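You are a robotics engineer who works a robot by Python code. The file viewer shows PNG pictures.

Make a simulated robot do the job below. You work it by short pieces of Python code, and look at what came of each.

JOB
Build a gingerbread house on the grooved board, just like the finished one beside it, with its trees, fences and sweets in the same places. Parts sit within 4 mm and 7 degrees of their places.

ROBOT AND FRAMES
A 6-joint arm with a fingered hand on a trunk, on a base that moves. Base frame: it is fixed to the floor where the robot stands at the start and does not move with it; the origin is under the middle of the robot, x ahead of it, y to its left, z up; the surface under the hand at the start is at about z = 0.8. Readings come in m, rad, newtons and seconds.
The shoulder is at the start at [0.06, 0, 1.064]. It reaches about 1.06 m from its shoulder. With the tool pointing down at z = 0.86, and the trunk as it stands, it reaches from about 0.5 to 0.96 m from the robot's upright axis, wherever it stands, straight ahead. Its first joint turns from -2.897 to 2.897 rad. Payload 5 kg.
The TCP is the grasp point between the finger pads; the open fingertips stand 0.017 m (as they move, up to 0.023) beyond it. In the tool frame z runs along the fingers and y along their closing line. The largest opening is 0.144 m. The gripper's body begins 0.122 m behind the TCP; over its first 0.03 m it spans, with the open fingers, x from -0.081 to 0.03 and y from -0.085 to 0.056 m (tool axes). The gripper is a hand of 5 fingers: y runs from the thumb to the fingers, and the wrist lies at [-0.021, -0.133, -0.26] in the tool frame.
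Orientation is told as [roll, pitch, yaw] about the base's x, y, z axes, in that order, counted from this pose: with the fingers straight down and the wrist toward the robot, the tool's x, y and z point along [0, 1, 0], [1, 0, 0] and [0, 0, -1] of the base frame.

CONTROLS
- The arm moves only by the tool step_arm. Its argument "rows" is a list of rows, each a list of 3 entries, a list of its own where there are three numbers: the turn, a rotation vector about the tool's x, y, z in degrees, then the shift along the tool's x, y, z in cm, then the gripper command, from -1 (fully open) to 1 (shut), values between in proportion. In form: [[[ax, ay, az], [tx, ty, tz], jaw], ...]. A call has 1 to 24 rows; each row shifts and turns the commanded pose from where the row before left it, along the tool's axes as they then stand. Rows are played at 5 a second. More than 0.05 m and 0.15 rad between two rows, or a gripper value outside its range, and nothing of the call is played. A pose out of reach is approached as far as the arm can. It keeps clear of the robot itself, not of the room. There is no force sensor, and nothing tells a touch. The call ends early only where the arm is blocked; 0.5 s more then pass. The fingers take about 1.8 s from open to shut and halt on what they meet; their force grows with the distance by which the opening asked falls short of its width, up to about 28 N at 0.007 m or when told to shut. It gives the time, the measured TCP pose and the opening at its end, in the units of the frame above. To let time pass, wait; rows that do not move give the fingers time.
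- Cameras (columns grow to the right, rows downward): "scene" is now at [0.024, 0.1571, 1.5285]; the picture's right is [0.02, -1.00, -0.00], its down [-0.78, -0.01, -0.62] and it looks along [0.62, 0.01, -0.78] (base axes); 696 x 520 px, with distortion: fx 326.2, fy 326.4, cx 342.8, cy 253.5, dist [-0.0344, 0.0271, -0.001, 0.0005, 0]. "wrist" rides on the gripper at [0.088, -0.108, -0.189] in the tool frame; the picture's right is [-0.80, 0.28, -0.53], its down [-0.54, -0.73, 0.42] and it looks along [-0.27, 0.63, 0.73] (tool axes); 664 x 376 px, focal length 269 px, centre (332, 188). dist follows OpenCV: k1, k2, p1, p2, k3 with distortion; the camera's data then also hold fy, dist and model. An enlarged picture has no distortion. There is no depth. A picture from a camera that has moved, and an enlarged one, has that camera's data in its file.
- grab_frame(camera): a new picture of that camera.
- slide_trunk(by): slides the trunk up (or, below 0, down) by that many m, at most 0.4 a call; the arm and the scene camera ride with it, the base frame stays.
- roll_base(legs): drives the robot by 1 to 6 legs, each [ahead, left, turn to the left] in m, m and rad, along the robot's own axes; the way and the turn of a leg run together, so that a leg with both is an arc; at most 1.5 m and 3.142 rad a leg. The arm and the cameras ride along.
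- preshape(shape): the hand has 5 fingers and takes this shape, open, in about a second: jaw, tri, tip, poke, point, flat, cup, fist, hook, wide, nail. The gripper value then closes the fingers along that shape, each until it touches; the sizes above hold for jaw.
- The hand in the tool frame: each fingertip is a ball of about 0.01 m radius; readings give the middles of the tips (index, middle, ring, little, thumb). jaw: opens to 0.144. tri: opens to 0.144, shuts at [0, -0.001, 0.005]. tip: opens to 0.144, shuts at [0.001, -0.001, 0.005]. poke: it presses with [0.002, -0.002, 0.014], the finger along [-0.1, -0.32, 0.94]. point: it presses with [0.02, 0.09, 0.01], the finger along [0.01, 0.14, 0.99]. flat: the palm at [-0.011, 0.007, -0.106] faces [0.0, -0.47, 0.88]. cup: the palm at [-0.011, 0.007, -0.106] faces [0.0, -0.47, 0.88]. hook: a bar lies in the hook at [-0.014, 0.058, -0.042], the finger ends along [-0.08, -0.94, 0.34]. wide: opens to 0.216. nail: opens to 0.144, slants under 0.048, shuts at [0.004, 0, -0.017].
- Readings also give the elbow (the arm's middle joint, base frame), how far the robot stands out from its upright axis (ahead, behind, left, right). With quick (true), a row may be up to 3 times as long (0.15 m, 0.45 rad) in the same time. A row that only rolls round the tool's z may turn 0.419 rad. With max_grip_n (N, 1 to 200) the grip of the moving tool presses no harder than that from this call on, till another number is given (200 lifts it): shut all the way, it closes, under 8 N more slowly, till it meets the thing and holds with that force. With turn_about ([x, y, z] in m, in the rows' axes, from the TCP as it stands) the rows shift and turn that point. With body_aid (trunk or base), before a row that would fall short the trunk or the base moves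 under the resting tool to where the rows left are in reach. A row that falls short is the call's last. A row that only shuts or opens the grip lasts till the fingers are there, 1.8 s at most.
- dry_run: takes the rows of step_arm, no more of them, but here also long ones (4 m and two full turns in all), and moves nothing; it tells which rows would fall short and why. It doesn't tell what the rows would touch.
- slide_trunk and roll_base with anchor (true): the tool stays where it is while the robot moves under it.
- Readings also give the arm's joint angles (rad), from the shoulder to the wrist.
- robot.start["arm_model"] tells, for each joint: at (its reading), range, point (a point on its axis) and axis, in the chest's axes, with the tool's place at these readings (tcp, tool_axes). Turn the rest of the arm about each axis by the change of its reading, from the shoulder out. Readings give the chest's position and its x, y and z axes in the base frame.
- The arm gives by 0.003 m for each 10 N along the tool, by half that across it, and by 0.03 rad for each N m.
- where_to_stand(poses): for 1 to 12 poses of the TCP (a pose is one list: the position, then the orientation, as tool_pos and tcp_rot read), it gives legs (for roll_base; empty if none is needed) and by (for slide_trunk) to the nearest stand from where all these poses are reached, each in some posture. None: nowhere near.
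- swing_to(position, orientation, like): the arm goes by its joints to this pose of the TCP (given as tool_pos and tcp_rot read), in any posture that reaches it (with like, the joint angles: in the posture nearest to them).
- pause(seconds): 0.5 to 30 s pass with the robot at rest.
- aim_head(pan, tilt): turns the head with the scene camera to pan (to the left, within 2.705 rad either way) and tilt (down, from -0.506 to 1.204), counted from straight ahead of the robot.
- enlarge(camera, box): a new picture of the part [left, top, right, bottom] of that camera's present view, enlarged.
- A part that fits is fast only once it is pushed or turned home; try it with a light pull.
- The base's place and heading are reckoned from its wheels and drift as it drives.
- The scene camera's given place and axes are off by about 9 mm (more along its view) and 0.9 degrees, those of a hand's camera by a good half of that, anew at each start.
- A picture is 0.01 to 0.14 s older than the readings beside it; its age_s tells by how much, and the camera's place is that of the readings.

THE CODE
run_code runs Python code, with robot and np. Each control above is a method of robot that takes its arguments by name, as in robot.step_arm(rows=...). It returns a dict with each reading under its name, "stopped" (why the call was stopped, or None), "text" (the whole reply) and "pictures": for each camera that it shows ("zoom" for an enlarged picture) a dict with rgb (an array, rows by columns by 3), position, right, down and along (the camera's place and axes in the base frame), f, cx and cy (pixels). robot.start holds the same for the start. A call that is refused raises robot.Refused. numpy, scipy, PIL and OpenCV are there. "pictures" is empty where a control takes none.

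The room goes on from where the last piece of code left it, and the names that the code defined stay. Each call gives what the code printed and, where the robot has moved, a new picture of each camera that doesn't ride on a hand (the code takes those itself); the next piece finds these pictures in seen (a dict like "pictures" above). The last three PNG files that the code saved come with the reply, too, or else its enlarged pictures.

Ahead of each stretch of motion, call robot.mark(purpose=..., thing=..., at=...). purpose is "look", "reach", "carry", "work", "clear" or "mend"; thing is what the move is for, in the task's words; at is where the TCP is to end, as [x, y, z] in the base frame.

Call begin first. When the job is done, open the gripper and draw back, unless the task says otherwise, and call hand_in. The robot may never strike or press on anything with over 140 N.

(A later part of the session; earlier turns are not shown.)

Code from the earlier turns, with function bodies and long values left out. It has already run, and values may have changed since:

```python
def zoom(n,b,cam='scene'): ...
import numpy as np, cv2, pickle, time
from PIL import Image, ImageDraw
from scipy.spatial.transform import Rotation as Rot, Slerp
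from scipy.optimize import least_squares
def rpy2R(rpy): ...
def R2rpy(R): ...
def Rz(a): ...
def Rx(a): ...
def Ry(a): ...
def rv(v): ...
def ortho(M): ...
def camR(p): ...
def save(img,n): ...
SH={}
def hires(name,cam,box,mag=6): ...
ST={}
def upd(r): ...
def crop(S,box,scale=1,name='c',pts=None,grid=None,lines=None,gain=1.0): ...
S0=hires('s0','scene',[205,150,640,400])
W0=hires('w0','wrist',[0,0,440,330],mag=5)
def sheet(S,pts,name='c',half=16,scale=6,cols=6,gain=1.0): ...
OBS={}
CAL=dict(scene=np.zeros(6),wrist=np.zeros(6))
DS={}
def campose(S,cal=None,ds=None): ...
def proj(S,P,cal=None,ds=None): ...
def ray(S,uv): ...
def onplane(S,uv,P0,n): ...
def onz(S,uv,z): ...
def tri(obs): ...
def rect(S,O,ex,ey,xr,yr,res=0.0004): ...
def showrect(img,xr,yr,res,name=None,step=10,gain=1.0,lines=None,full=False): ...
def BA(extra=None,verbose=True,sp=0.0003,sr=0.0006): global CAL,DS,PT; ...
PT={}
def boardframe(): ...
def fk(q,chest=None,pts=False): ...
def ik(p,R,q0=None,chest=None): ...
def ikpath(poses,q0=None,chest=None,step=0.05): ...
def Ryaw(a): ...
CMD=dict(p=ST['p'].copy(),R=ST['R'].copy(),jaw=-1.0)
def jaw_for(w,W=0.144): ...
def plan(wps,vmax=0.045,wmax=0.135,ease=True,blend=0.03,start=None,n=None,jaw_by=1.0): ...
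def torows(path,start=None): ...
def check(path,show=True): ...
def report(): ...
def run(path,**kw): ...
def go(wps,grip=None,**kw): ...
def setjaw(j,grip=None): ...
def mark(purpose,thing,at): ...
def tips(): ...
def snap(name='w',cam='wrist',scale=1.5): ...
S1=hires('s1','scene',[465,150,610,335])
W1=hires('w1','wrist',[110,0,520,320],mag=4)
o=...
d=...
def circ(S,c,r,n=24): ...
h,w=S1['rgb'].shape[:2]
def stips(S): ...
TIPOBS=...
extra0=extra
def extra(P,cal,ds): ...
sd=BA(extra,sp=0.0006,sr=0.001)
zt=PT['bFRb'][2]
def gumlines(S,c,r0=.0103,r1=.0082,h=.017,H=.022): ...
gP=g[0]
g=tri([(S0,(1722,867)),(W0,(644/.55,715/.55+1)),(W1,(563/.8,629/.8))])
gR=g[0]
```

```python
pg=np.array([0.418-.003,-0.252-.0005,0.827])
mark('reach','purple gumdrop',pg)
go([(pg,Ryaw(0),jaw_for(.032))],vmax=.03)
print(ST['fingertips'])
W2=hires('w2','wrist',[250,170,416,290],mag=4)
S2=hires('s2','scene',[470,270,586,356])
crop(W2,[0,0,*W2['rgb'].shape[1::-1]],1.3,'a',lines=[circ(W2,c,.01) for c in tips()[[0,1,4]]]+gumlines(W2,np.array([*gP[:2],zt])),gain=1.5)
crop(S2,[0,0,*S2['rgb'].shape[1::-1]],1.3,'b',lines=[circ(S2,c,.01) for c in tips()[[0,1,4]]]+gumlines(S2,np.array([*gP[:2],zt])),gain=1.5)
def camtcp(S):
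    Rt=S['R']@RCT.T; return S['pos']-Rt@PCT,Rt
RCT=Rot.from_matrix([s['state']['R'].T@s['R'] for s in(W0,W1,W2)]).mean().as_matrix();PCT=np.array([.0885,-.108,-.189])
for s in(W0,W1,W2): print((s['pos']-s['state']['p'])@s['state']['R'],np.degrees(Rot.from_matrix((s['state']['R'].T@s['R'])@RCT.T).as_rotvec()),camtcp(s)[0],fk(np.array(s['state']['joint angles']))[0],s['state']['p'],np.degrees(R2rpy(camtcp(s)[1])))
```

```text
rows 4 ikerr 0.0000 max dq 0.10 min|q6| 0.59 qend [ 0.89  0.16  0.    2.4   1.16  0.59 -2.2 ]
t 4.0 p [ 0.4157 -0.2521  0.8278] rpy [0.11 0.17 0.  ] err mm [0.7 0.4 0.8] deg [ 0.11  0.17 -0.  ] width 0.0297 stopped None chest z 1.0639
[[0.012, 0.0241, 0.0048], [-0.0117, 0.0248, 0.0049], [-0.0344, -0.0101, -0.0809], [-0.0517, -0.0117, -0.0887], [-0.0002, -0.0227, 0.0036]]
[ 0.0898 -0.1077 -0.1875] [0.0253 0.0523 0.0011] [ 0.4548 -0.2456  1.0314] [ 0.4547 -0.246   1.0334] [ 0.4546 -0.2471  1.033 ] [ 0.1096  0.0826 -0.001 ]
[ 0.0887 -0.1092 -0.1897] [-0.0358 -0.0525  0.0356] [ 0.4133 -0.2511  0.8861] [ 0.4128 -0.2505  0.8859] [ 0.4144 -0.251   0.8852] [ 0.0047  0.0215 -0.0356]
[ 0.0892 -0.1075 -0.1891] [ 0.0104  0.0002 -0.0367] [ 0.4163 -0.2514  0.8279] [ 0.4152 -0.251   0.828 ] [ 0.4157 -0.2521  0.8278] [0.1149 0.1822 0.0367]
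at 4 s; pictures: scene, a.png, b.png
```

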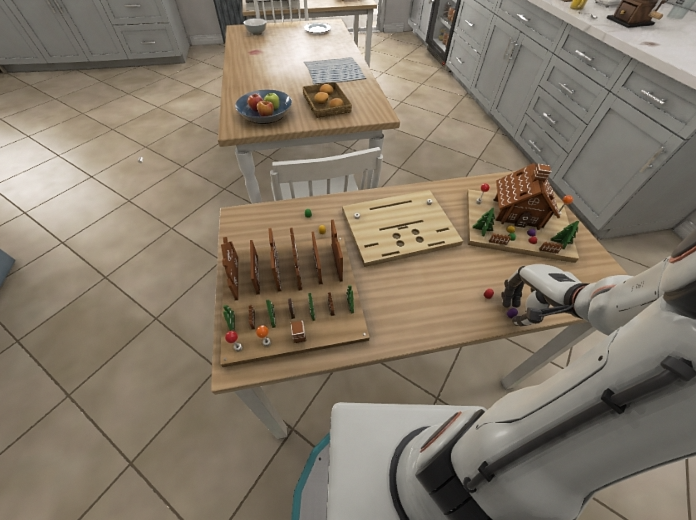

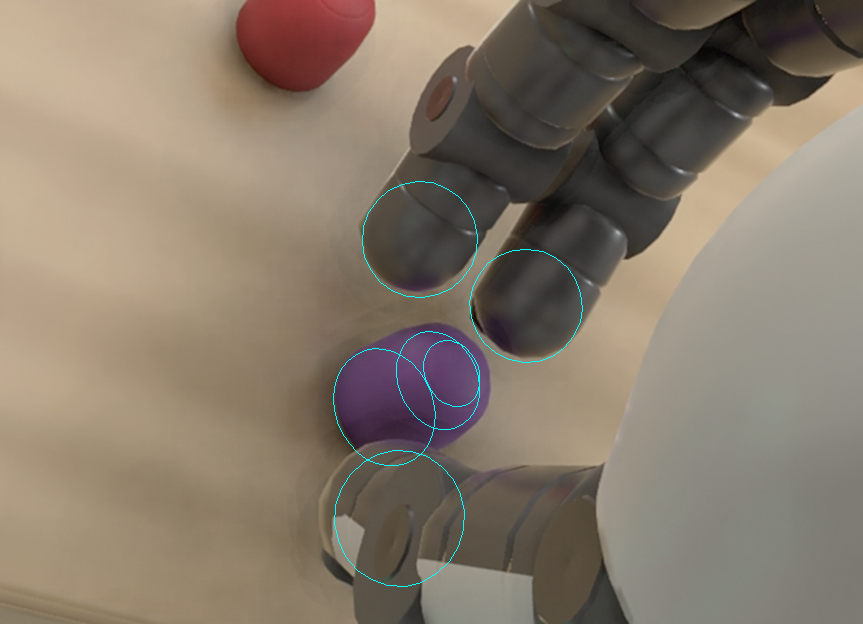

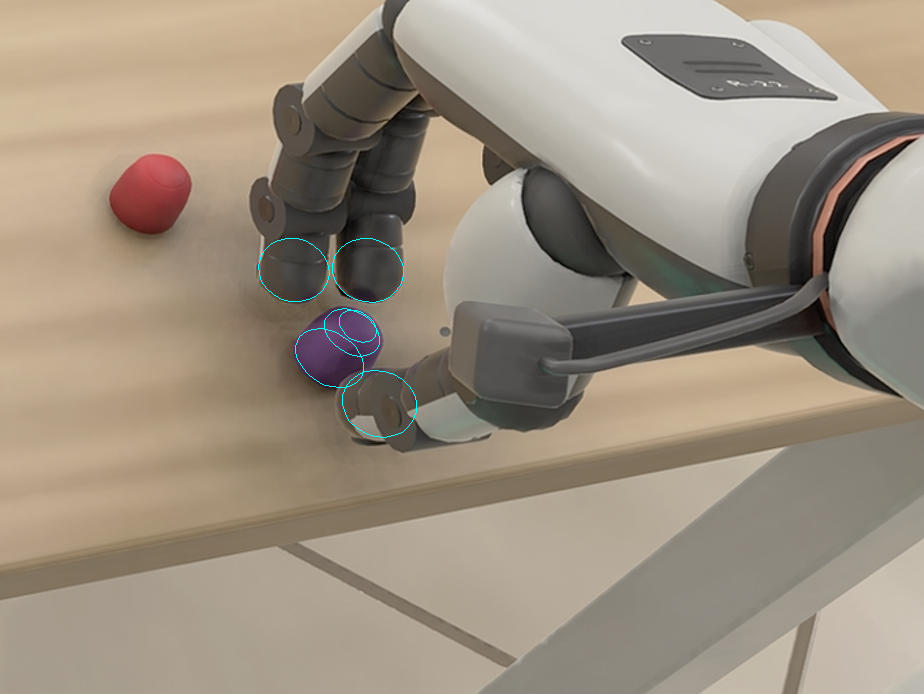

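```python
run([(CMD['p']+[0,0,-.0015],CMD['R'],CMD['jaw']),(CMD['p']+[0,0,-.0015],CMD['R'],1.0)],max_grip_n=6)
print(ST['fingertips'])
W3=hires('w3','wrist',[250,170,416,290],mag=4)
crop(W3,[0,0,*W3['rgb'].shape[1::-1]],1.3,'a',lines=[circ(W3,c,.01) for c in tips()[[0,1,4]]]+gumlines(W3,np.array([*gP[:2],zt])),gain=1.5)
```

```text
t 5.7 p [ 0.4159 -0.2526  0.8246] rpy [0.06 0.06 0.  ] err mm [ 0.9 -0.1 -0.9] deg [ 0.06  0.06 -0.  ] width 0.0075 stopped None chest z 1.0639
[[0.0118, 0.0124, 0.0056], [-0.0126, 0.0158, 0.0059], [-0.0352, -0.0103, -0.0818], [-0.0515, -0.0108, -0.0905], [-0.0007, -0.0148, 0.0031]]
at 6 s; pictures: scene, a.png
```

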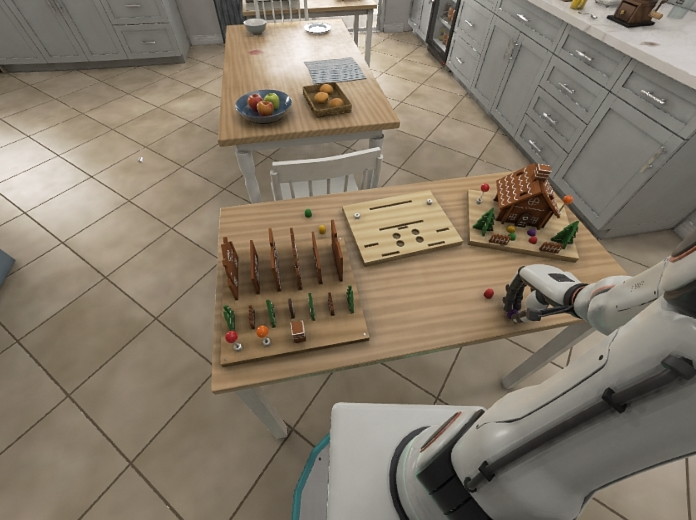

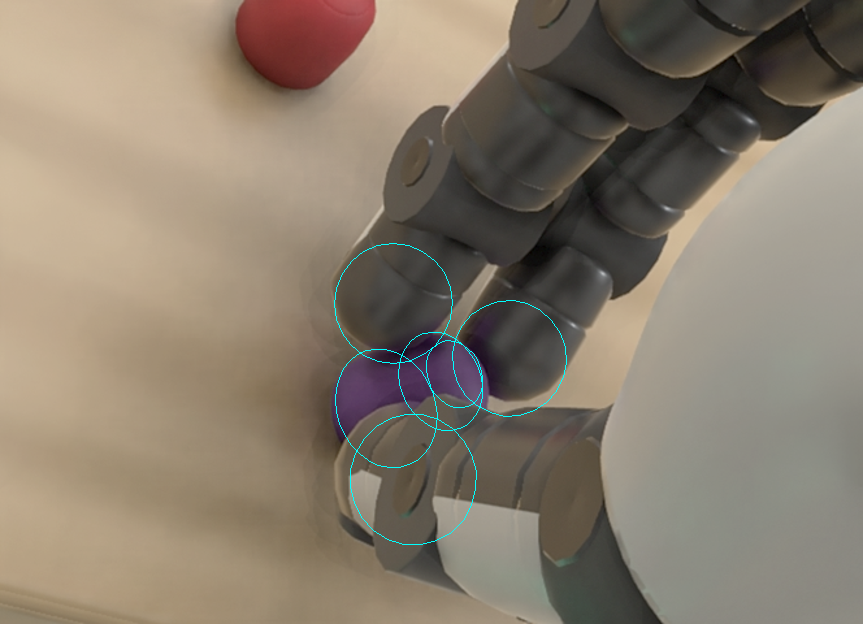

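```python
def topz(): return PT['hBR'][2]
Rh=Ryaw(60);off=np.array([-.001,.002,0])
ph=PT['hBR']-Rh@off+[0,0,.017+.014]
mark('carry','purple gumdrop',ph-[0,0,.018])
go([(CMD['p']+[0,0,.05],None,None),(ph+[0,0,.035],Rh,None),(ph,Rh,None)])
print(ST['fingertips'])
W4=hires('w4','wrist',[60,0,520,376],mag=3)
S4=hires('s4','scene',[335,180,470,270])
crop(W4,[0,0,*W4['rgb'].shape[1::-1]],1,'a',pts=[proj(W4,PT[k]) for k in PT],grid=100)
crop(S4,[0,0,*S4['rgb'].shape[1::-1]],1.3,'b',lines=[circ(S4,c,.01) for c in tips()[[0,1,4]]],gain=1.3)
```

```text
rows 12 ikerr 0.0000 max dq 0.13 min|q6| 0.58 qend [ 0.29  0.61  0.    1.61  0.52  1.1  -2.13]
t 9.2 p [ 0.6692 -0.0392  0.857 ] rpy [-0.11  0.11 59.87] err mm [ 0.  -0.4 -0.4] deg [-0.16 -0.04 -0.13] width 0.0072 stopped None chest z 1.0642
[[0.0118, 0.0124, 0.0056], [-0.0119, 0.0164, 0.006], [-0.0346, -0.0059, -0.093], [-0.0541, -0.008, -0.0996], [-0.0007, -0.0148, 0.0031]]
at 9 s; pictures: scene, a.png, b.png
```

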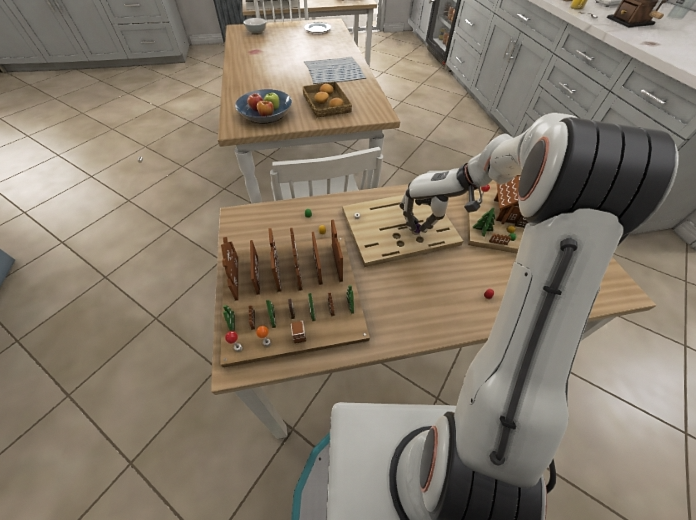

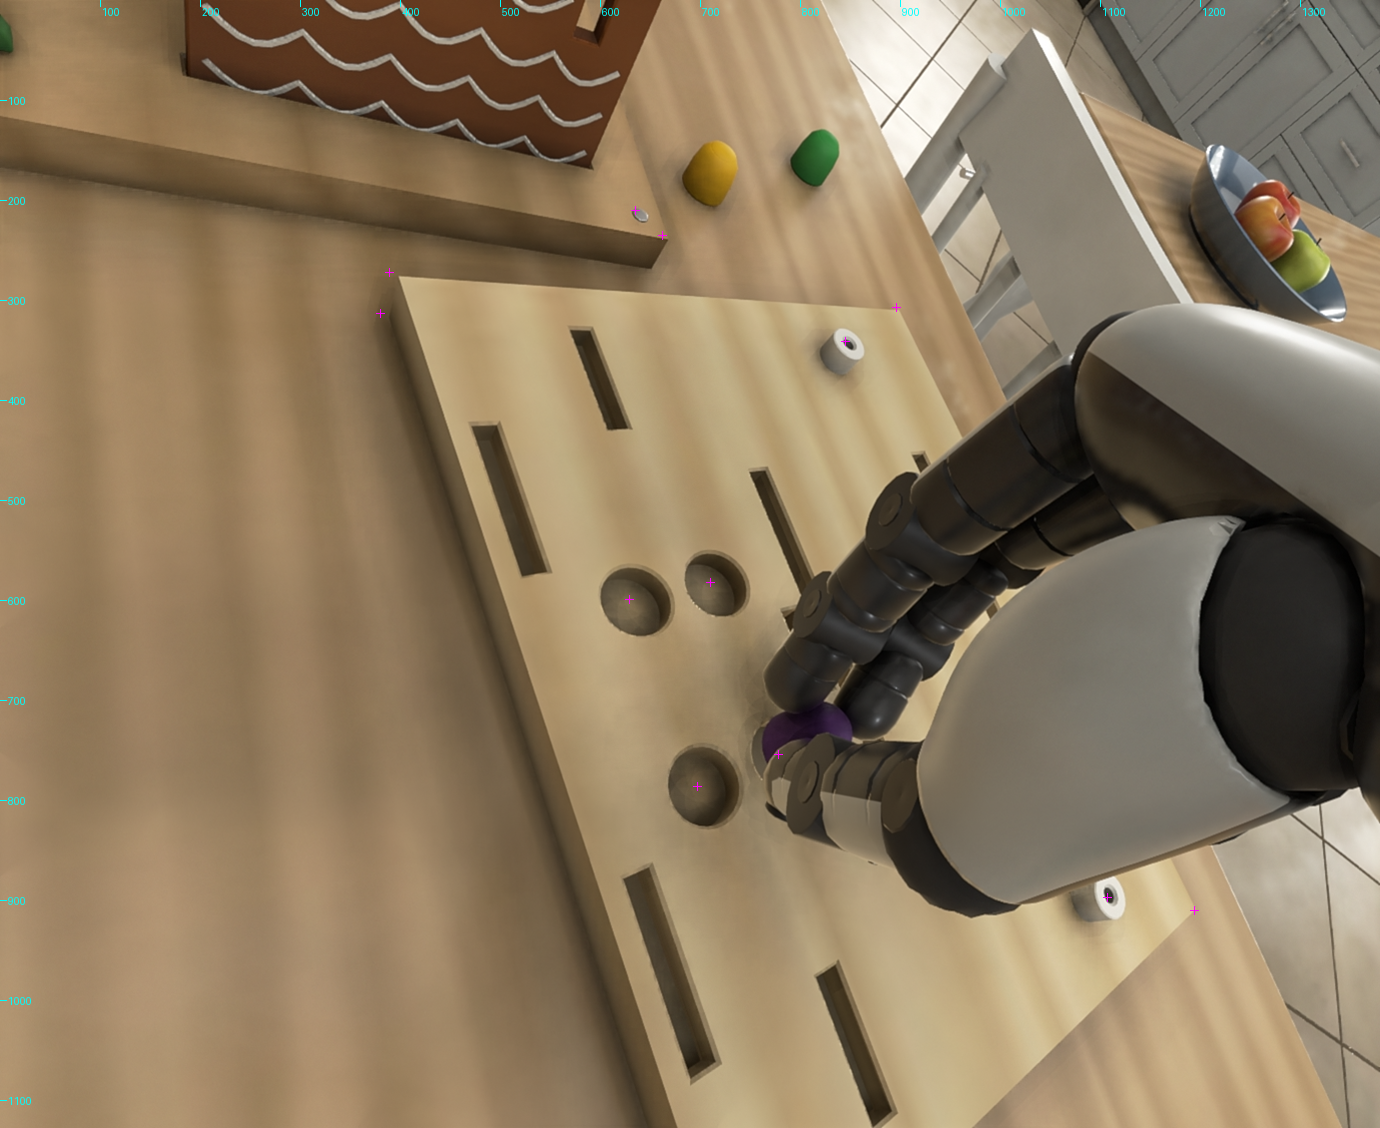

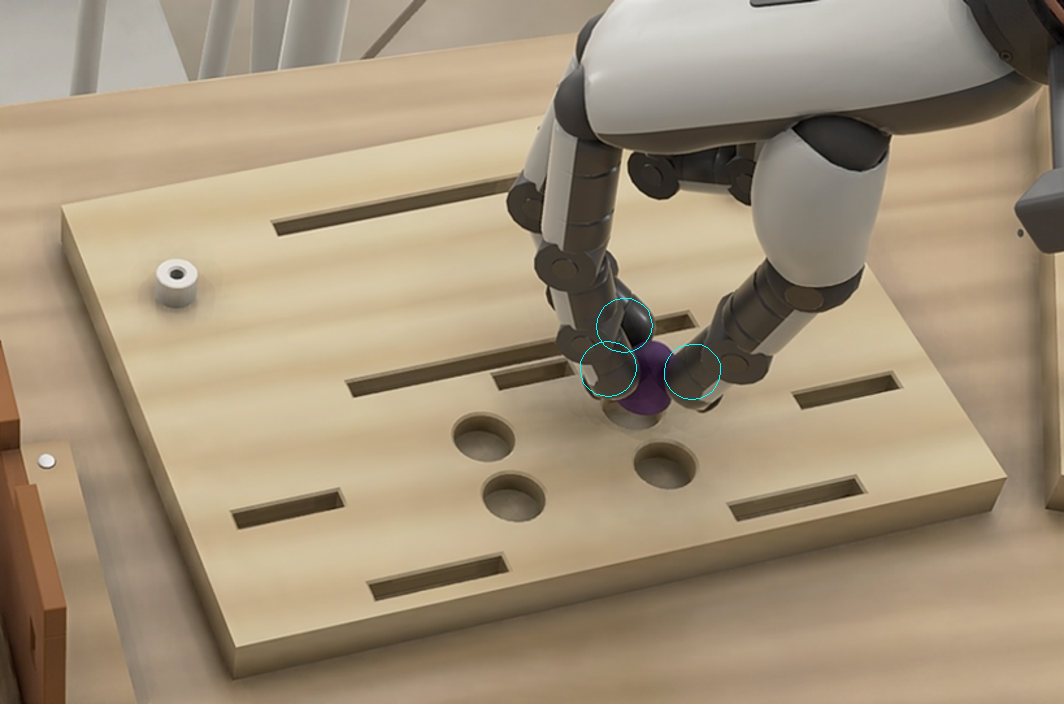

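```python
o=dict(bBL=(898,309),bFL=(399,277),bBR=(1195,910),sL=(848,344),sR=(1108,896),hBL=(717,583),hFL=(636,601),hFR=(705,786),scBR=(640,215),rBR=(667,240))
sheet(W4,o,'a',half=56,scale=2)
```

```text
at 9 s; pictures: a.png
```

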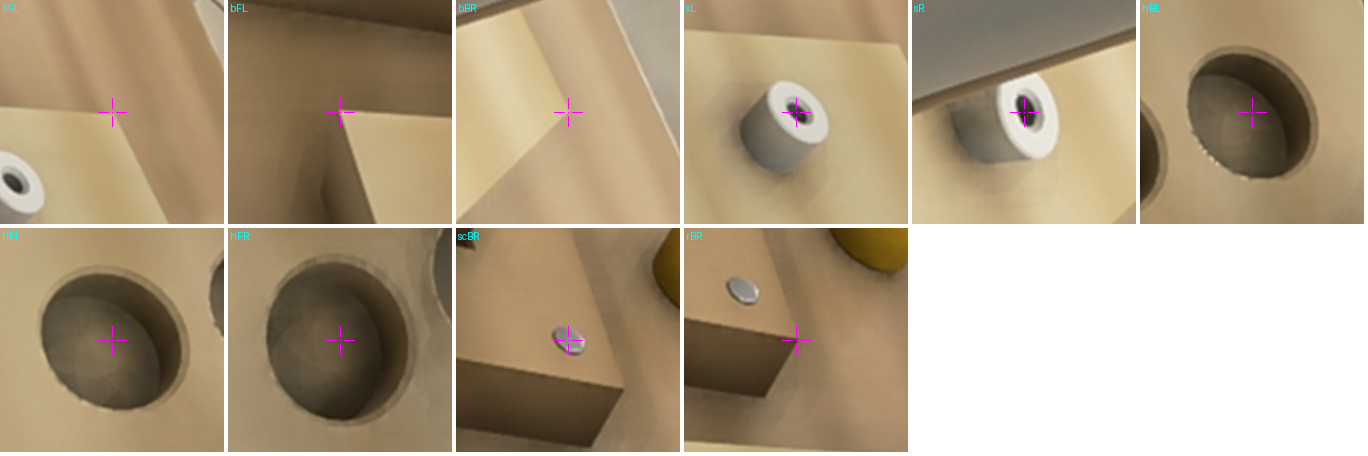

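```python
d=dict(bBL=(1.5,1.5),bFL=(0,-.5),bBR=(0,0),sL=(1,0),sR=(2,-.7),hBL=(0.3,0.3),hFL=(1.2,-1),hFR=(0.3,-0.5),scBR=(0.2,0),rBR=(1,-.3))
OBS['w4']={k:(o[k][0]+v[0],o[k][1]+v[1]) for k,v in d.items()}
def retarget(S):
    """use the mean of the camera's own reading, tool reading and joint readings as the nominal pose"""
    if S['cam']!='wrist' or 'pos0' in S: return
    S['pos0'],S['R0']=S['pos'].copy(),S['R'].copy()
    st=S['state'];pa,Ra=S['pos0']-S['R0']@RCT.T@PCT,S['R0']@RCT.T
    pb,Rb=st['p'],st['R']
    pc,Rc=fk(np.array(st['joint angles']),st['chest position'])
    print(S['name'],'cam-tool',((pa-pb)*1000).round(1),'fk-tool',((pc-pb)*1000).round(1),np.degrees(Rot.from_matrix(Ra@Rb.T).as_rotvec()).round(2),np.degrees(Rot.from_matrix(Rc@Rb.T).as_rotvec()).round(2))
    p=(pa+pb+pc)/3;R=Rot.from_matrix([Ra,Rb,Rc]).mean().as_matrix()
    S['tp'],S['tR']=p,R;S['pos'],S['R']=p+R@PCT,R@RCT
for s in(W0,W1,W2,W3,W4): retarget(s)
def stips(S): 
    s=S['state'];return S.get('tp',s['p'])+np.array(s['fingertips'])@S.get('tR',s['R']).T
TIPOBS=[('w1',0,(620+410/1.5,680+218/1.5)),('w1',1,(620+533/1.5,680+307/1.5)),('s1',0,(200+159/1.5,550+427/1.5)),('s1',1,(200+255/1.5,550+433/1.5)),('s4',0,(608/1.3,371/1.3))]
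def extra(P,cal,ds):
    r=extra0(P,cal,ds)
    for s,i,uv in TIPOBS:
        S=SH[s];X=stips(S)[i];dist=np.linalg.norm(X-S['pos'])
        r+=list((proj(S,X,cal,ds)-uv)*dist/S['f']/0.0015)
    return r
sd=BA(extra,sp=0.0005,sr=0.001)
for k in ['bBL','bFL','bFR','bFRb','hBR']: print(k,PT[k],sd[2][k]*1000)
print(np.linalg.norm(PT['bBL']-PT['bBR']),np.linalg.norm(PT['bBL']-PT['bFL']))
print(S4['pos'],S4['R'].T)
print([ (proj(SH[s],stips(SH[s])[i])-uv).round(1) for s,i,uv in TIPOBS])
```

```text
w0 cam-tool [ 0.2  1.5 -1.6] fk-tool [0.  1.3 0.4] [ 0.05  0.03 -0.  ] [-0.13 -0.1  -0.04]
w1 cam-tool [-1.1 -0.1  0.9] fk-tool [-1.7  0.6  0.7] [-0.05 -0.04 -0.04] [-0.19 -0.05 -0.02]
w2 cam-tool [0.6 0.7 0.1] fk-tool [-0.5  1.1  0.2] [0.   0.01 0.04] [-0.03 -0.15 -0.07]
w3 cam-tool [1.1 1.1 1.9] fk-tool [-0.4  1.   2.4] [-0.02  0.13 -0.07] [-0.13 -0.09  0.  ]
w4 cam-tool [0.3 1.4 0. ] fk-tool [-0.1 -0.1  1.2] [-0.12  0.14  0.04] [-0.09  0.01 -0.06]
cost 20.19048539434725 n 88
scene [-9.5306 -6.4286 -3.5322 -3.8336  2.9743 -8.0499] +- [2.1714 2.0834 2.2608 2.1543 2.6298 2.6178]
wrist [-5.7901  3.4481  3.2458 -0.5173  5.6341 -4.3039] +- [0.9179 0.9892 1.6249 2.0592 1.8362 2.3677]
s0 rms 0.34 ds [ 0.0765  0.0124  0.1493 -0.3993 -0.2566  0.0745] {}
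w0 rms 0.29 ds [ 0.2496 -0.1998 -0.2033 -1.137  -0.1681 -0.1916] {}
w1 rms 0.31 ds [-0.2167  0.1478  0.1088  1.2128  0.1508 -0.1551] {}
w4 rms 0.29 ds [-0.13   -0.0455 -0.0287 -0.1225 -0.2726  0.3738] {}
bBL [0.7765 0.1804 0.8235] [1.8322 1.5105 2.086 ]
bFL [0.5572 0.1141 0.8235] [1.1193 0.8829 2.0839]
bFR [ 0.6435 -0.1717  0.8235] [1.6389 0.9069 2.0859]
bFRb [ 0.6435 -0.1717  0.8041] [1.643  0.9068 2.1439]
hBR [ 0.6746 -0.0374  0.8235] [1.5721 0.8854 2.0854]
0.29855915020171675 0.2290633486903074
[0.0255 0.1574 1.5284] [[ 0.0187 -0.9998  0.    ]
 [-0.7841 -0.0147 -0.6205]
 [ 0.6204  0.0116 -0.7842]]
[array([ 0.7, -0.5]), array([2. , 2.3]), array([-2.8, -0.1]), array([-0.1,  1.2]), array([1.7, 0.6])]
at 9 s; pictures: none, as the robot has not moved
```

```python
extra1=extra
def extra(P,cal,ds):
    return extra1(P,cal,ds)+[(np.linalg.norm(P['bBL']-P['bBR'])-.3)/.0003]
sd=BA(extra,sp=0.0005,sr=0.001)
BO,Bx,By=boardframe();print(BO,Bx,By,np.degrees(np.arctan2(By[1],By[0])),np.linalg.norm(PT['bBL']-PT['bFL']),PT['bFRb'][2])
for k in PT: print(k,((PT[k]-BO)@np.array([Bx,By,[0,0,1]]).T*1000).round(1))
lib7=r'''
from scipy.ndimage import map_coordinates, gaussian_filter
def gray(S):
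    if 'g' not in S: S['g']=gaussian_filter(np.log(S['rgb'].astype(np.float32).mean(2)+20),0.7)
    return S['g']
def board_edges(BM,cam):
    """edge samples in board axes as seen from cam (board axes): point, inward normal, tangent"""
    P=[];N=[];c,d=BM['c'],BM['d']
    for (x,y,hl,hw) in BM['slots']:
        for s in(-1,1):
            n=max(4,int(hl/.003))
            for t in np.linspace(-hl+.003,hl-.003,n): P.append([x+t,y+s*hw,0]);N.append([0,-s,0])
            for t in (-.0015,-.0005,.0005,.0015): P.append([x+s*hl,y+t,0]);N.append([-s,0,0])
    for (x,y) in BM['holes']:
        for a in np.linspace(0,2*np.pi,20,endpoint=False):
            u=np.array([np.cos(a),np.sin(a),0]);P.append(np.array([x,y,0])+BM['hr']*u);N.append(-u)
    P=np.array(P);N=np.array(N,float)
    vis=(((cam-P)*(N*d+np.array([0,0,c]))).sum(1)>0)
    P=P+vis[:,None]*(N*c-[0,0,d])
    P2=[];N2=[];hx,hy=BM['size']
    for s in(-1,1):
        if s*cam[0]>hx+.02:
            for t in np.linspace(-hy+.005,hy-.005,25): P2.append([s*hx,t,0]);N2.append([s,0,0])
        if s*cam[1]>hy+.02:
            for t in np.linspace(-hx+.005,hx-.005,30): P2.append([t,s*hy,0]);N2.append([0,s,0])
    if P2: P=np.vstack([P,P2]);N=np.vstack([N,N2])
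    return P,N
def Bmat(yaw): 
    c,s=np.cos(yaw),np.sin(yaw); return np.array([[s,c,0],[-c,s,0],[0,0,1.]])   # columns: right, back, up
def measure(S,Pw,Nw,rng=5,minc=0.07,sign=-1,wood=True,T=None):
    """search along the picture normal for the step; gives mask, found px, normals"""
    uv=proj(S,Pw)
    if T is None: T=np.cross(Nw,[0,0,1.])
    t=proj(S,Pw+T*.001)-uv;t/=np.linalg.norm(t,axis=1)[:,None]+1e-12
    n=np.stack([-t[:,1],t[:,0]],1);n*=np.sign(((proj(S,Pw+Nw*.001)-uv)*n).sum(1))[:,None]
    ss=np.arange(-rng-1,rng+1.01,.25);g=gray(S);h,w=g.shape
    pr=0
    for k in(-1,0,1):
        X=uv[:,None,:]+ss[None,:,None]*n[:,None,:]+k*t[:,None,:]-.5
        pr=pr+map_coordinates(g,[X[...,1],X[...,0]],order=1,mode='nearest')/3
    gr=(pr[:,8:]-pr[:,:-8])/2;gr=gr*sign if sign else np.abs(gr);s2=ss[4:-4];i=gr.argmax(1);m=gr.max(1)
    f=uv+s2[i][:,None]*n
    ok=(m>minc)&(i>0)&(i<len(s2)-1)&(uv[:,0]>12)&(uv[:,0]<w-12)&(uv[:,1]>12)&(uv[:,1]<h-12)
    if wood:
        o=np.clip(np.round(f-3.5*n-.5).astype(int),0,[w-1,h-1]);col=S['rgb'][o[:,1],o[:,0]].astype(float)+1
        ok&=(col[:,0]>60)&(col[:,1]/col[:,0]>.72)&(col[:,1]/col[:,0]<1.02)&(col[:,2]/col[:,0]<.88)&(col[:,2]/col[:,0]>.4)
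    return ok,f,n
'''
open('lib7.py','w').write(lib7); exec(lib7)
def mkBM(v):
    c,d,hw,lw,ld,lt,lf,y1,y2,y3,y4,y5,xt,xf,hr,hx,hy1,hy2,sy=v
    return dict(c=c,d=d,hr=hr,size=(.15,sy),holes=[(s*hx,y) for s in(-1,1) for y in(hy1,hy2)],
      slots=[(0,y1,lw,hw),(0,y2,lw,hw),(0,y3,ld,hw),(-xt,y4,lt,hw),(xt,y4,lt,hw),(-xf,y5,lf,hw),(xf,y5,lf,hw)])
bv=np.array([1.2,1.5,4.8,71.4,16.3,21.2,26.2,80,-10.3,-21.4,-60.4,-104.4,112,70,12.4,30,-46.3,-76.3,115])/1000
BM=mkBM(bv);BY=np.arctan2(By[1],By[0])
def getedges(S,rng,BM_=None):
    B=Bmat(BY);cam=(campose(S)[0]-BO)@B
    P,N=board_edges(BM_ or BM,cam);ok,f,n=measure(S,BO+P@B.T,N@B.T,rng);return cam,ok,f,n
cam,ok,f,n=getedges(W4,5);print(ok.sum(),len(ok))
crop(W4,[380,260,1000,1128],1.3,'a',pts=f[ok])
```

```text
cost 20.994190361092034 n 89
scene [-9.5524 -6.0605 -5.426  -3.7126  2.041  -8.9671] +- [2.183  2.0661 1.7113 2.147  2.55   2.5513]
wrist [-5.2211  4.0784  4.1712  0.4303  4.9002 -5.1319] +- [0.7989 0.8598 1.4666 1.9428 1.7477 2.312 ]
s0 rms 0.34 ds [ 0.0579  0.0294  0.1579 -0.3554 -0.2294  0.1338] {}
w0 rms 0.30 ds [ 0.2482 -0.1693  0.0875 -0.9466 -0.443  -0.1553] {}
w1 rms 0.30 ds [-0.2494  0.2074 -0.018   1.1869  0.3096 -0.1069] {}
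w4 rms 0.31 ds [-0.0281 -0.0696 -0.1993 -0.2617 -0.3176  0.335 ] {}
[0.7118 0.0047 0.8217] [ 0.2905 -0.9569  0.    ] [ 0.9569  0.2905 -0.    ] 16.885011680618913 0.23009858919247728 0.8021918259060926
bBL [-150.  115.    0.]
bBR [149.9 115.   -0. ]
bFL [-149.9 -115.     0. ]
bFLb [-149.7 -115.   -19.5]
bFR [ 149.9 -115.     0. ]
bFRb [ 150.  -115.1  -19.5]
hBL [-30.1 -46.1  -0. ]
hBR [ 29.9 -46.2  -0. ]
hFL [-30.1 -76.2  -0. ]
hFR [ 29.9 -76.2  -0. ]
mBL [277.4  83.5  -0. ]
mFL [ 170.  -119.5   -0. ]
mFLb [ 170.1 -119.4  -19.4]
mlol [275.8  17.   62.3]
rBR [-180.2   -4.9   -2. ]
sL [-120.1   55.    11.6]
sR [120.   55.   11.6]
scBR [-191.   -13.8   -1.2]
219 328
at 9 s; pictures: a.png
```

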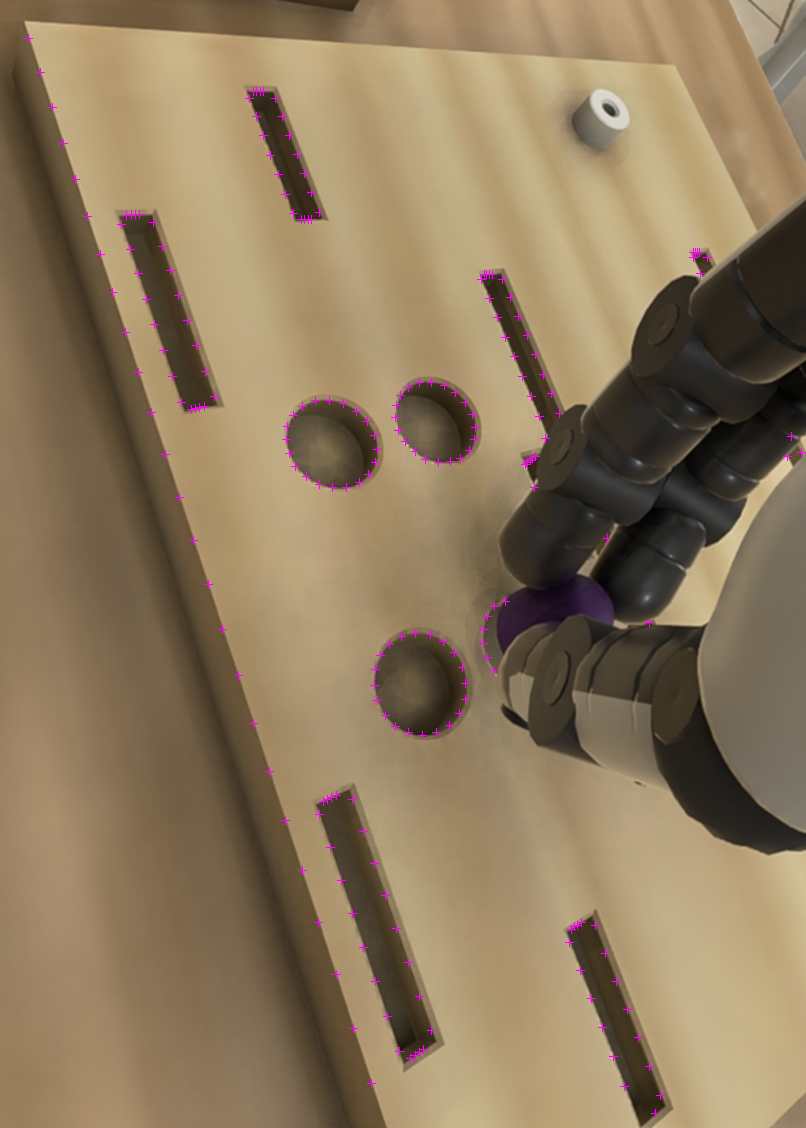

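```python
lib8=r'''
BPT=dict(sL=(-.12,.055,.0117),sR=(.12,.055,.0117))
def B2W(v): return BO+np.asarray(v,float)@Bmat(BY).T
def W2B(p): return (np.asarray(p,float)-BO)@Bmat(BY)
SP,SR=0.0005,0.001
def gfit(names,fitbm=False,rng=4,iters=2):
    global CAL,BO,BY,bv,BM
    for it in range(iters):
        E={s:getedges(SH[s],rng) for s in names};n=len(names)
        x0=np.concatenate([CAL['scene'],CAL['wrist'],BO,[BY]]+[DS.get(s,np.zeros(6)) for s in names]+([bv] if fitbm else []))
        def un(x): return dict(scene=x[:6],wrist=x[6:12]),x[12:15],x[15],{s:x[16+6*i:22+6*i] for i,s in enumerate(names)},(x[16+6*n:] if fitbm else bv)
        def res(x,parts=False):
            cal,O,yaw,ds,v=un(x);B=Bmat(yaw);bm=mkBM(v);r=[];rr={}
            for s in names:
                cam,ok,f,nn=E[s];P,N=board_edges(bm,cam)
                e=((proj(SH[s],O+P[ok]@B.T,cal,ds)-f[ok])*nn[ok]).sum(1);rr[s]=e
                r.append(2*np.arctan(e/1.2)/1.5);r.append(ds[s]/np.array([SP]*3+[SR]*3))
                for k in BPT:
                    if k in OBS.get(s,{}): r.append((proj(SH[s],O+B@BPT[k],cal,ds)-OBS[s][k])/.8)
            r.append(cal['scene']/np.array([.005,.005,.008,.009,.009,.009])); r.append(cal['wrist']/np.array([.003,.003,.005,.005,.005,.005]))
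            for s,i,uv in TIPOBS:
                S=SH[s];X=stips(S)[i];r.append((proj(S,X,cal,{})-uv)*np.linalg.norm(X-S['pos'])/S['f']/0.0015)
            if fitbm: r.append((v-bv0)/bvs)
            return rr if parts else np.concatenate(r)
        o=least_squares(res,x0,x_scale=1e-3)
        CAL,BO,BY,ds,bv=un(o.x);DS.update(ds);BM=mkBM(bv)
    sd=np.sqrt(np.diag(np.linalg.pinv(o.jac.T@o.jac)))*1000
    print('scene',CAL['scene']*1000,sd[:6].round(1));print('wrist',CAL['wrist']*1000,sd[6:12].round(1));print('board',BO,np.degrees(BY),sd[12:16].round(1))
    if fitbm: print((bv*1000).round(2))
    rr=res(o.x,True)
    for s in names: print(s,len(rr[s]),'med %.2f'%np.median(np.abs(rr[s])),(DS[s]*1000).round(1))
def loc(S,rngs=(8,4,3),show=True):
    """fix one shot on the board's edges"""
    retarget(S);s=S['name'];B=Bmat(BY)
    for rng in rngs:
        cam,ok,f,nn=getedges(S,rng);P,N=board_edges(BM,cam);Pw=BO+P[ok]@B.T
        if ok.sum()<15: print('loc: too few edges',ok.sum());return
        def res(x):
            e=((proj(S,Pw,None,{s:x})-f[ok])*nn[ok]).sum(1);k=max(1.2,rng/3)
            return np.concatenate([np.arctan(e/k)*k/.9,x/np.array([SP]*3+[SR]*3)])
        o=least_squares(res,DS.get(s,np.zeros(6)),x_scale=1e-3);DS[s]=o.x
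    if show: print('loc',s,ok.sum(),'med %.2f'%np.median(np.abs(o.fun[:-6]*.9)),(DS[s]*1000).round(1))
def truetool(S):
    """tool pose implied by the fixed wrist shot"""
    d=DS.get(S['name'],np.zeros(6));R=rv(d[3:])@S['R']@RCT.T
    return S['pos']+d[:3]-R@PCT,R
'''
open('lib8.py','w').write(lib8); exec(lib8)
bv0=bv.copy();bvs=np.ones(len(bv))*.001
gfit(['s0','w0','w1','w4','s4'],fitbm=True,iters=3)
```

```text
scene [-8.3414 -4.6697 -5.5084 -2.2596  0.8225 -9.3993] [1.7 1.2 1.3 1.2 1.9 2.1]
wrist [-5.6433  4.2861  4.1976  0.9841  5.5896 -5.7934] [0.7 0.7 1.3 1.6 1.4 1.9]
board [0.7117 0.0048 0.8214] 16.943122409788057 [0.7 0.8 1.3 2.6]
[   0.79    1.03    4.56   71.15   16.12   21.17   26.17   80.13   -9.99  -20.97  -60.01 -104.05  112.     70.     12.23   30.    -46.05  -76.08  115.16]
s0 353 med 0.02 [ 0.   0.1  0.  -0.3 -0.1  0.1]
w0 328 med 0.01 [ 0.1 -0.2  0.  -0.7 -0.7 -0.2]
w1 162 med 0.13 [-0.1  0.3  0.1  0.6  0.6 -0.1]
w4 215 med 0.03 [-0.  -0.1 -0.3 -0.2 -0.2  0.4]
s4 311 med 0.02 [ 0.  -0.   0.1 -0.1 -0.1  0.1]
at 9 s; pictures: none, as the robot has not moved
```

```python
src=open('lib7.py').read().replace("f=uv+s2[i][:,None]*n","ii=np.clip(i,1,len(s2)-2);ar=np.arange(len(i));a_,b_,c_=gr[ar,ii-1],gr[ar,ii],gr[ar,ii+1];dd=np.clip(.5*(a_-c_)/np.minimum(a_-2*b_+c_,-1e-9),-.5,.5)\n    f=uv+(s2[i]+.25*dd)[:,None]*n")
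open('lib7.py','w').write(src);exec(src)
gfit(['s0','w0','w1','w4','s4'],fitbm=True,iters=2)
lib9=r'''
from scipy.spatial import ConvexHull
def hue_mask(rgb,col):
    a=rgb.astype(np.float32)+3;R,G,B=a[...,0],a[...,1],a[...,2]
    return dict(purple=(B>1.3*G)&(R>1.12*G),red=(R>1.95*G)&(R>1.8*B)&(B>.72*G),green=(G>1.18*R)&(G>1.12*B),yellow=(B<.36*R)&(G>.58*R),orange=(R>1.5*G)&(B<.3*R))[col]
def blob(S,P,col,rad=.022):
    u,v=proj(S,P);r=int(rad*S['f']/np.linalg.norm(P-S['pos']));l,t=max(0,int(u-r)),max(0,int(v-r))
    m=hue_mask(cv2.GaussianBlur(S['rgb'][t:int(v+r),l:int(u+r)],(0,0),.7),col).astype(np.uint8)
    m=cv2.morphologyEx(m,cv2.MORPH_OPEN,np.ones((3,3),np.uint8))
    cs,_=cv2.findContours(m,cv2.RETR_EXTERNAL,cv2.CHAIN_APPROX_NONE)
    cs=[c for c in cs if cv2.contourArea(c)>.15*max(map(cv2.contourArea,cs))]
    return np.vstack(cs)[::2,0,:]+[l+.5,t+.5]
def hulldist(uv,pts):
    h=ConvexHull(uv);return (pts@h.equations[:,:2].T+h.equations[:,2]).max(1)
def hull(uv):
    v=ConvexHull(uv).vertices;return uv[np.r_[v,v[0]]]
def revolve(prof,n=36):
    t=np.linspace(0,2*np.pi,n,endpoint=False)
    return np.array([[r*np.cos(a),r*np.sin(a),z] for r,z in prof for a in t])
def fitconvex(V,obs,p0,R0_=np.eye(3),sp=(.003,.003,.003),sr=(.1,.1,1e-4),full=False):
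    def res(x,k):
        Pw=p0+x[:3]+V@(rv(x[3:])@R0_).T;r=[x/np.r_[sp,sr]]
        for S,pts in obs:
            d=hulldist(proj(S,Pw),pts)+.5
            r.append(np.where((d>0)|full,d,np.arctan(d/k)*k)/2.5)
        return np.concatenate(r)
    x=np.zeros(6)
    for k in(3,1.5,.7): o=least_squares(res,x,args=(k,),x_scale=[1e-3]*3+[.05]*3);x=o.x
    return p0+x[:3],rv(x[3:])@R0_
def around(S,P,rad,scale=None,name=None,size=500,**kw):
    u,v=proj(S,P);r=rad*S['f']/np.linalg.norm(np.asarray(P)-S['pos'])
    return crop(S,[u-r,v-r,u+r,v+r],scale or size/(2*r),name,**kw)
def hcat(ims,name):
    o=Image.new('RGB',(sum(i.size[0]+4 for i in ims),max(i.size[1] for i in ims)),(255,255,255));x=0
    for i in ims: o.paste(i,(x,0));x+=i.size[0]+4
    o.save(name+'.png')
'''
open('lib9.py','w').write(lib9); exec(lib9)
ZT=BO[2]-.02
gP[2]=gR[2]=ZT+.01
ob=[(S,k,blob(S,g,k)) for S in(S0,W0,W1) for k,g in(('purple',gP),('red',gR))]+[(S,k,blob(S,g,k)) for S in(S0,W4) for k,g in(('yellow',np.array([.675,.236,ZT+.01])),('green',np.array([.742,.283,ZT+.01])))]
ks=['purple','red','yellow','green'];zs=np.array([0,.3,.55,.75,.87,.95,1])
def res(x):
    V=revolve(list(zip(x[9:16],zs*x[8])));r=[]
    for S,k,pts in ob:
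        i=ks.index(k);r.append(hulldist(proj(S,V+[x[2*i],x[2*i+1],ZT]),pts)+.5)
    return np.concatenate(r+[(x[9:16]-xg[9:16])/.002])
xg=np.r_[gP[:2],gR[:2],.675,.236,.742,.283,.024,.0105,.0102,.0097,.0085,.0068,.0045,.001]
o=least_squares(res,xg,x_scale=1e-3,loss='soft_l1');print(o.x,np.median(np.abs(o.fun)))
GV=revolve(list(zip(o.x[9:16],zs*o.x[8])));GUM={k:np.r_[o.x[2*i:2*i+2],ZT] for i,k in enumerate(ks)}
hcat([around(S,GUM[k]+[0,0,.01],.02,size=260,lines=[hull(proj(S,GV+GUM[k]))]) for S,k,_ in [ob[i] for i in(0,5,6,8,9)]],'a')
def heldgum(col,shots,name='b'):
    p0=ST['p']+[0,0,-.022]
    p,R=fitconvex(GV,[(S,blob(S,p0+[0,0,.01],col)) for S in shots],p0)
    hcat([around(S,p+[0,0,.01],.03,size=450,lines=[hull(proj(S,p+GV@R.T))],gain=1.6) for S in shots],name)
    print('base in board',W2B(p)*1000,'tilt',np.degrees(R[:2,2]).round(1),'in tool',(p-ST['p'])@ST['R']*1000)
    return p,R
p,R=heldgum('purple',[W4,S4])
```

```text
scene [-8.3546 -4.668  -5.516  -2.2572  0.829  -9.4025] [1.7 1.2 1.3 1.2 1.9 2.1]
wrist [-5.6465  4.2988  4.1805  1.021   5.6159 -5.8016] [0.7 0.7 1.3 1.6 1.4 1.9]
board [0.7117 0.0048 0.8214] 16.943071364125487 [0.7 0.8 1.3 2.6]
[   0.77    1.02    4.55   71.14   16.11   21.16   26.16   80.12  -10.    -20.99  -60.03 -104.06  112.01   70.     12.22   30.    -46.07  -76.09  115.17]
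s0 353 med 0.09 [ 0.   0.  -0.  -0.2 -0.1  0.1]
w0 328 med 0.09 [ 0.1 -0.2  0.1 -0.7 -0.6 -0.2]
w1 162 med 0.12 [-0.2  0.3  0.1  0.6  0.5 -0.1]
w4 215 med 0.10 [-0.  -0.1 -0.3 -0.1 -0.2  0.4]
s4 311 med 0.09 [ 0.  -0.   0.2 -0.1 -0.1  0.1]
[ 0.4198 -0.254   0.4753 -0.2085  0.6853  0.2397  0.7541  0.2885  0.025   0.0105  0.0106  0.0101  0.0091  0.0069  0.0038  0.001 ] 0.3760584646806251
base in board [ 29.8841 -50.778   11.6288] tilt [2.9 4.1] in tool [-1.8761  1.9267 23.9587]
at 9 s; pictures: a.png, b.png
```

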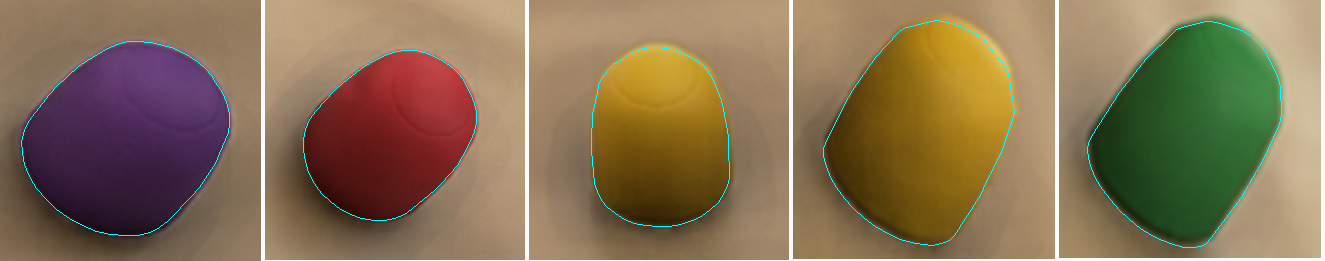

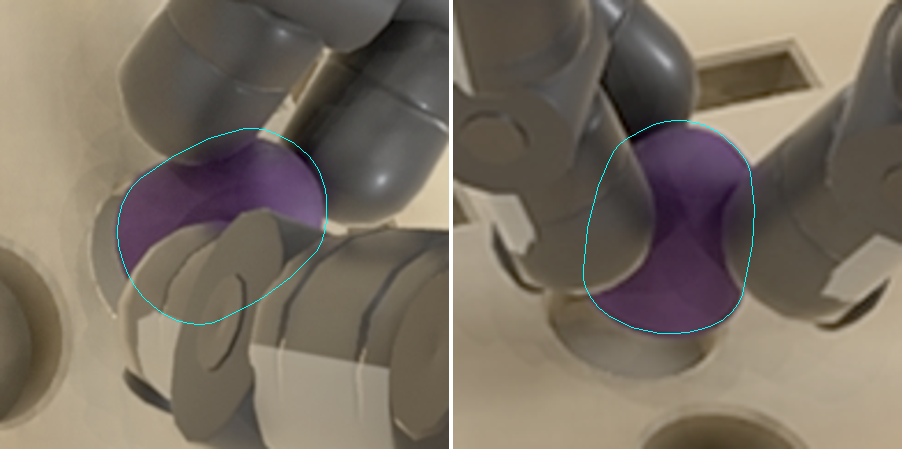

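```python
dl=B2W([.03,-.0461,0])-p;dl[2]=0
h=W2B(p)[2]
p1=CMD['p']+dl+[0,0,-h+.004];p2=CMD['p']+dl+[0,0,-h-.005]
mark('carry','purple gumdrop',p2)
run([((CMD['p']+dl*.8+[0,0,-.003]),CMD['R'],1.),(p1,CMD['R'],1.),((p1+p2)/2,CMD['R'],1.),(p2,CMD['R'],1.)])
print(ST['fingertips'])
def wshot(name,box=(200,110,400,330),mag=3):
    S=hires(name,'wrist',list(box),mag=mag);retarget(S);return S
def sshot(name,P,rad=50,mag=6):
    S=SH['s0'];u,v=(proj(S,P)-[S['cx'],S['cy']])/6+[342.8,253.5]
    return hires(name,'scene',[u-max(rad,58),v-max(rad*.8,43),u+max(rad,58),v+max(rad*.8,43)],mag=mag)
W5=wshot('w5',(180,110,400,340));loc(W5);S5=sshot('s5',BO+[-.03,0,0]);loc(S5)
p,R=heldgum('purple',[W5,S5])
```

```text
t 10.4 p [ 0.6734 -0.0374  0.84  ] rpy [-0.11  0.11 59.87] err mm [-0.3  0.1 -0.8] deg [-0.16 -0.04 -0.13] width 0.0072 stopped None chest z 1.0642
[[0.0118, 0.0124, 0.0056], [-0.0119, 0.0164, 0.006], [-0.0346, -0.0059, -0.093], [-0.0541, -0.008, -0.0996], [-0.0007, -0.0148, 0.0031]]
w5 cam-tool [ 1.4 -0.5  0.7] fk-tool [0.6 0.  2. ] [-0.19  0.16  0.12] [-0.05 -0.02  0.04]
loc w5 178 med 0.11 [-0.1  0.1  0.5  0.3  0.1  0.4]
loc s5 291 med 0.09 [ 0.2  0.   0.1 -0.2 -0.1  0. ]
base in board [ 30.2574 -46.6635  -1.5865] tilt [ 1.4 -0.7] in tool [-2.2302  1.0125 20.1765]
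at 10 s; pictures: scene, b.png
```

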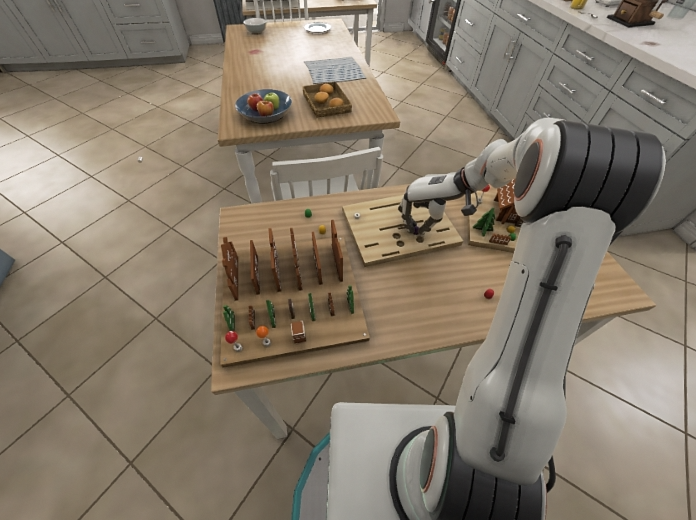

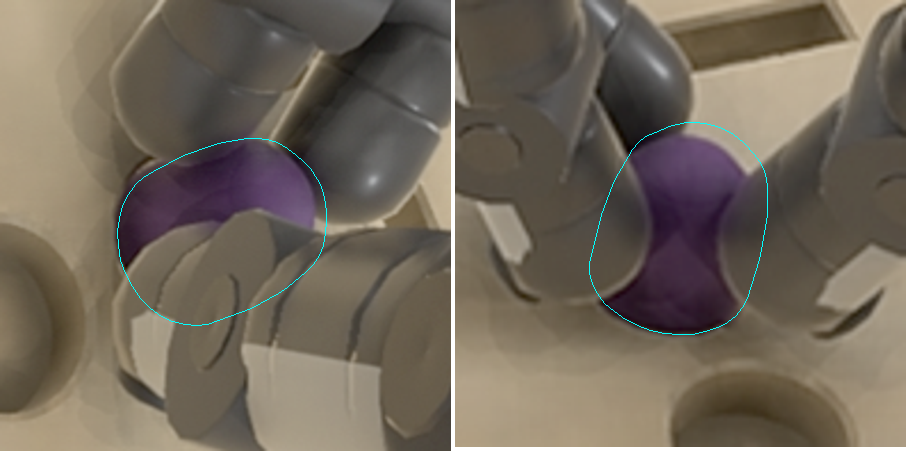

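```python
mark('clear','purple gumdrop',CMD['p']+[0,0,.04])
setjaw(jaw_for(.032))
GOFF=np.array([-.001,.002,0.022])
def gumgrasp(k,yaw): 
    R=Ryaw(yaw);return GUM[k]-R@GOFF,R
pg,Rg=gumgrasp('red',40)
mark('reach','red gumdrop',pg)
go([(CMD['p']+[0,0,.05],None,None),(pg+[0,0,.06],Rg,jaw_for(.036)),(pg,Rg,None)],blend=.02)
print(ST['fingertips'])
W=wshot('w6',(250,170,416,290),4)
S=sshot('s6',BO+[-.03,0,0]);loc(S)
hcat([around(W,GUM['red']+[0,0,.012],.04,lines=[circ(W,c,.01) for c in stips(W)[[0,1,4]]]+[hull(proj(W,GV+GUM['red']))],gain=1.5),around(S,B2W([.03,-.046,0]),.03,lines=[hull(proj(S,GV+B2W([.03,-.046,-.007])))])],'a')
```

```text
t 12.1 p [ 0.6733 -0.0375  0.8398] rpy [-0.11  0.11 59.87] err mm [-0.4  0.  -1. ] deg [-0.16 -0.04 -0.13] width 0.0305 stopped None chest z 1.0642
rows 10 ikerr 0.0000 max dq 0.11 min|q6| 0.98 qend [ 0.77  0.37  0.    2.1   0.67  0.98 -2.43]
t 14.6 p [ 0.4755 -0.2077  0.8237] rpy [-0.06 -0.11 39.99] err mm [2.4 1.3 0.3] deg [ 0.03 -0.12 -0.01] width 0.0335 stopped None chest z 1.0647
[[0.0114, 0.0283, 0.0057], [-0.0122, 0.0281, 0.0061], [-0.0347, -0.0102, -0.0795], [-0.0524, -0.0109, -0.088], [-0.0003, -0.0289, 0.0057]]
w6 cam-tool [-0.4 -2.  -1.7] fk-tool [-0.3 -1.1  1. ] [-0.16  0.22 -0.01] [-0.2   0.01  0.02]
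loc s6 342 med 0.10 [ 0.4 -0.1  0.  -0.2  0.   0.1]
at 15 s; pictures: scene, a.png
```

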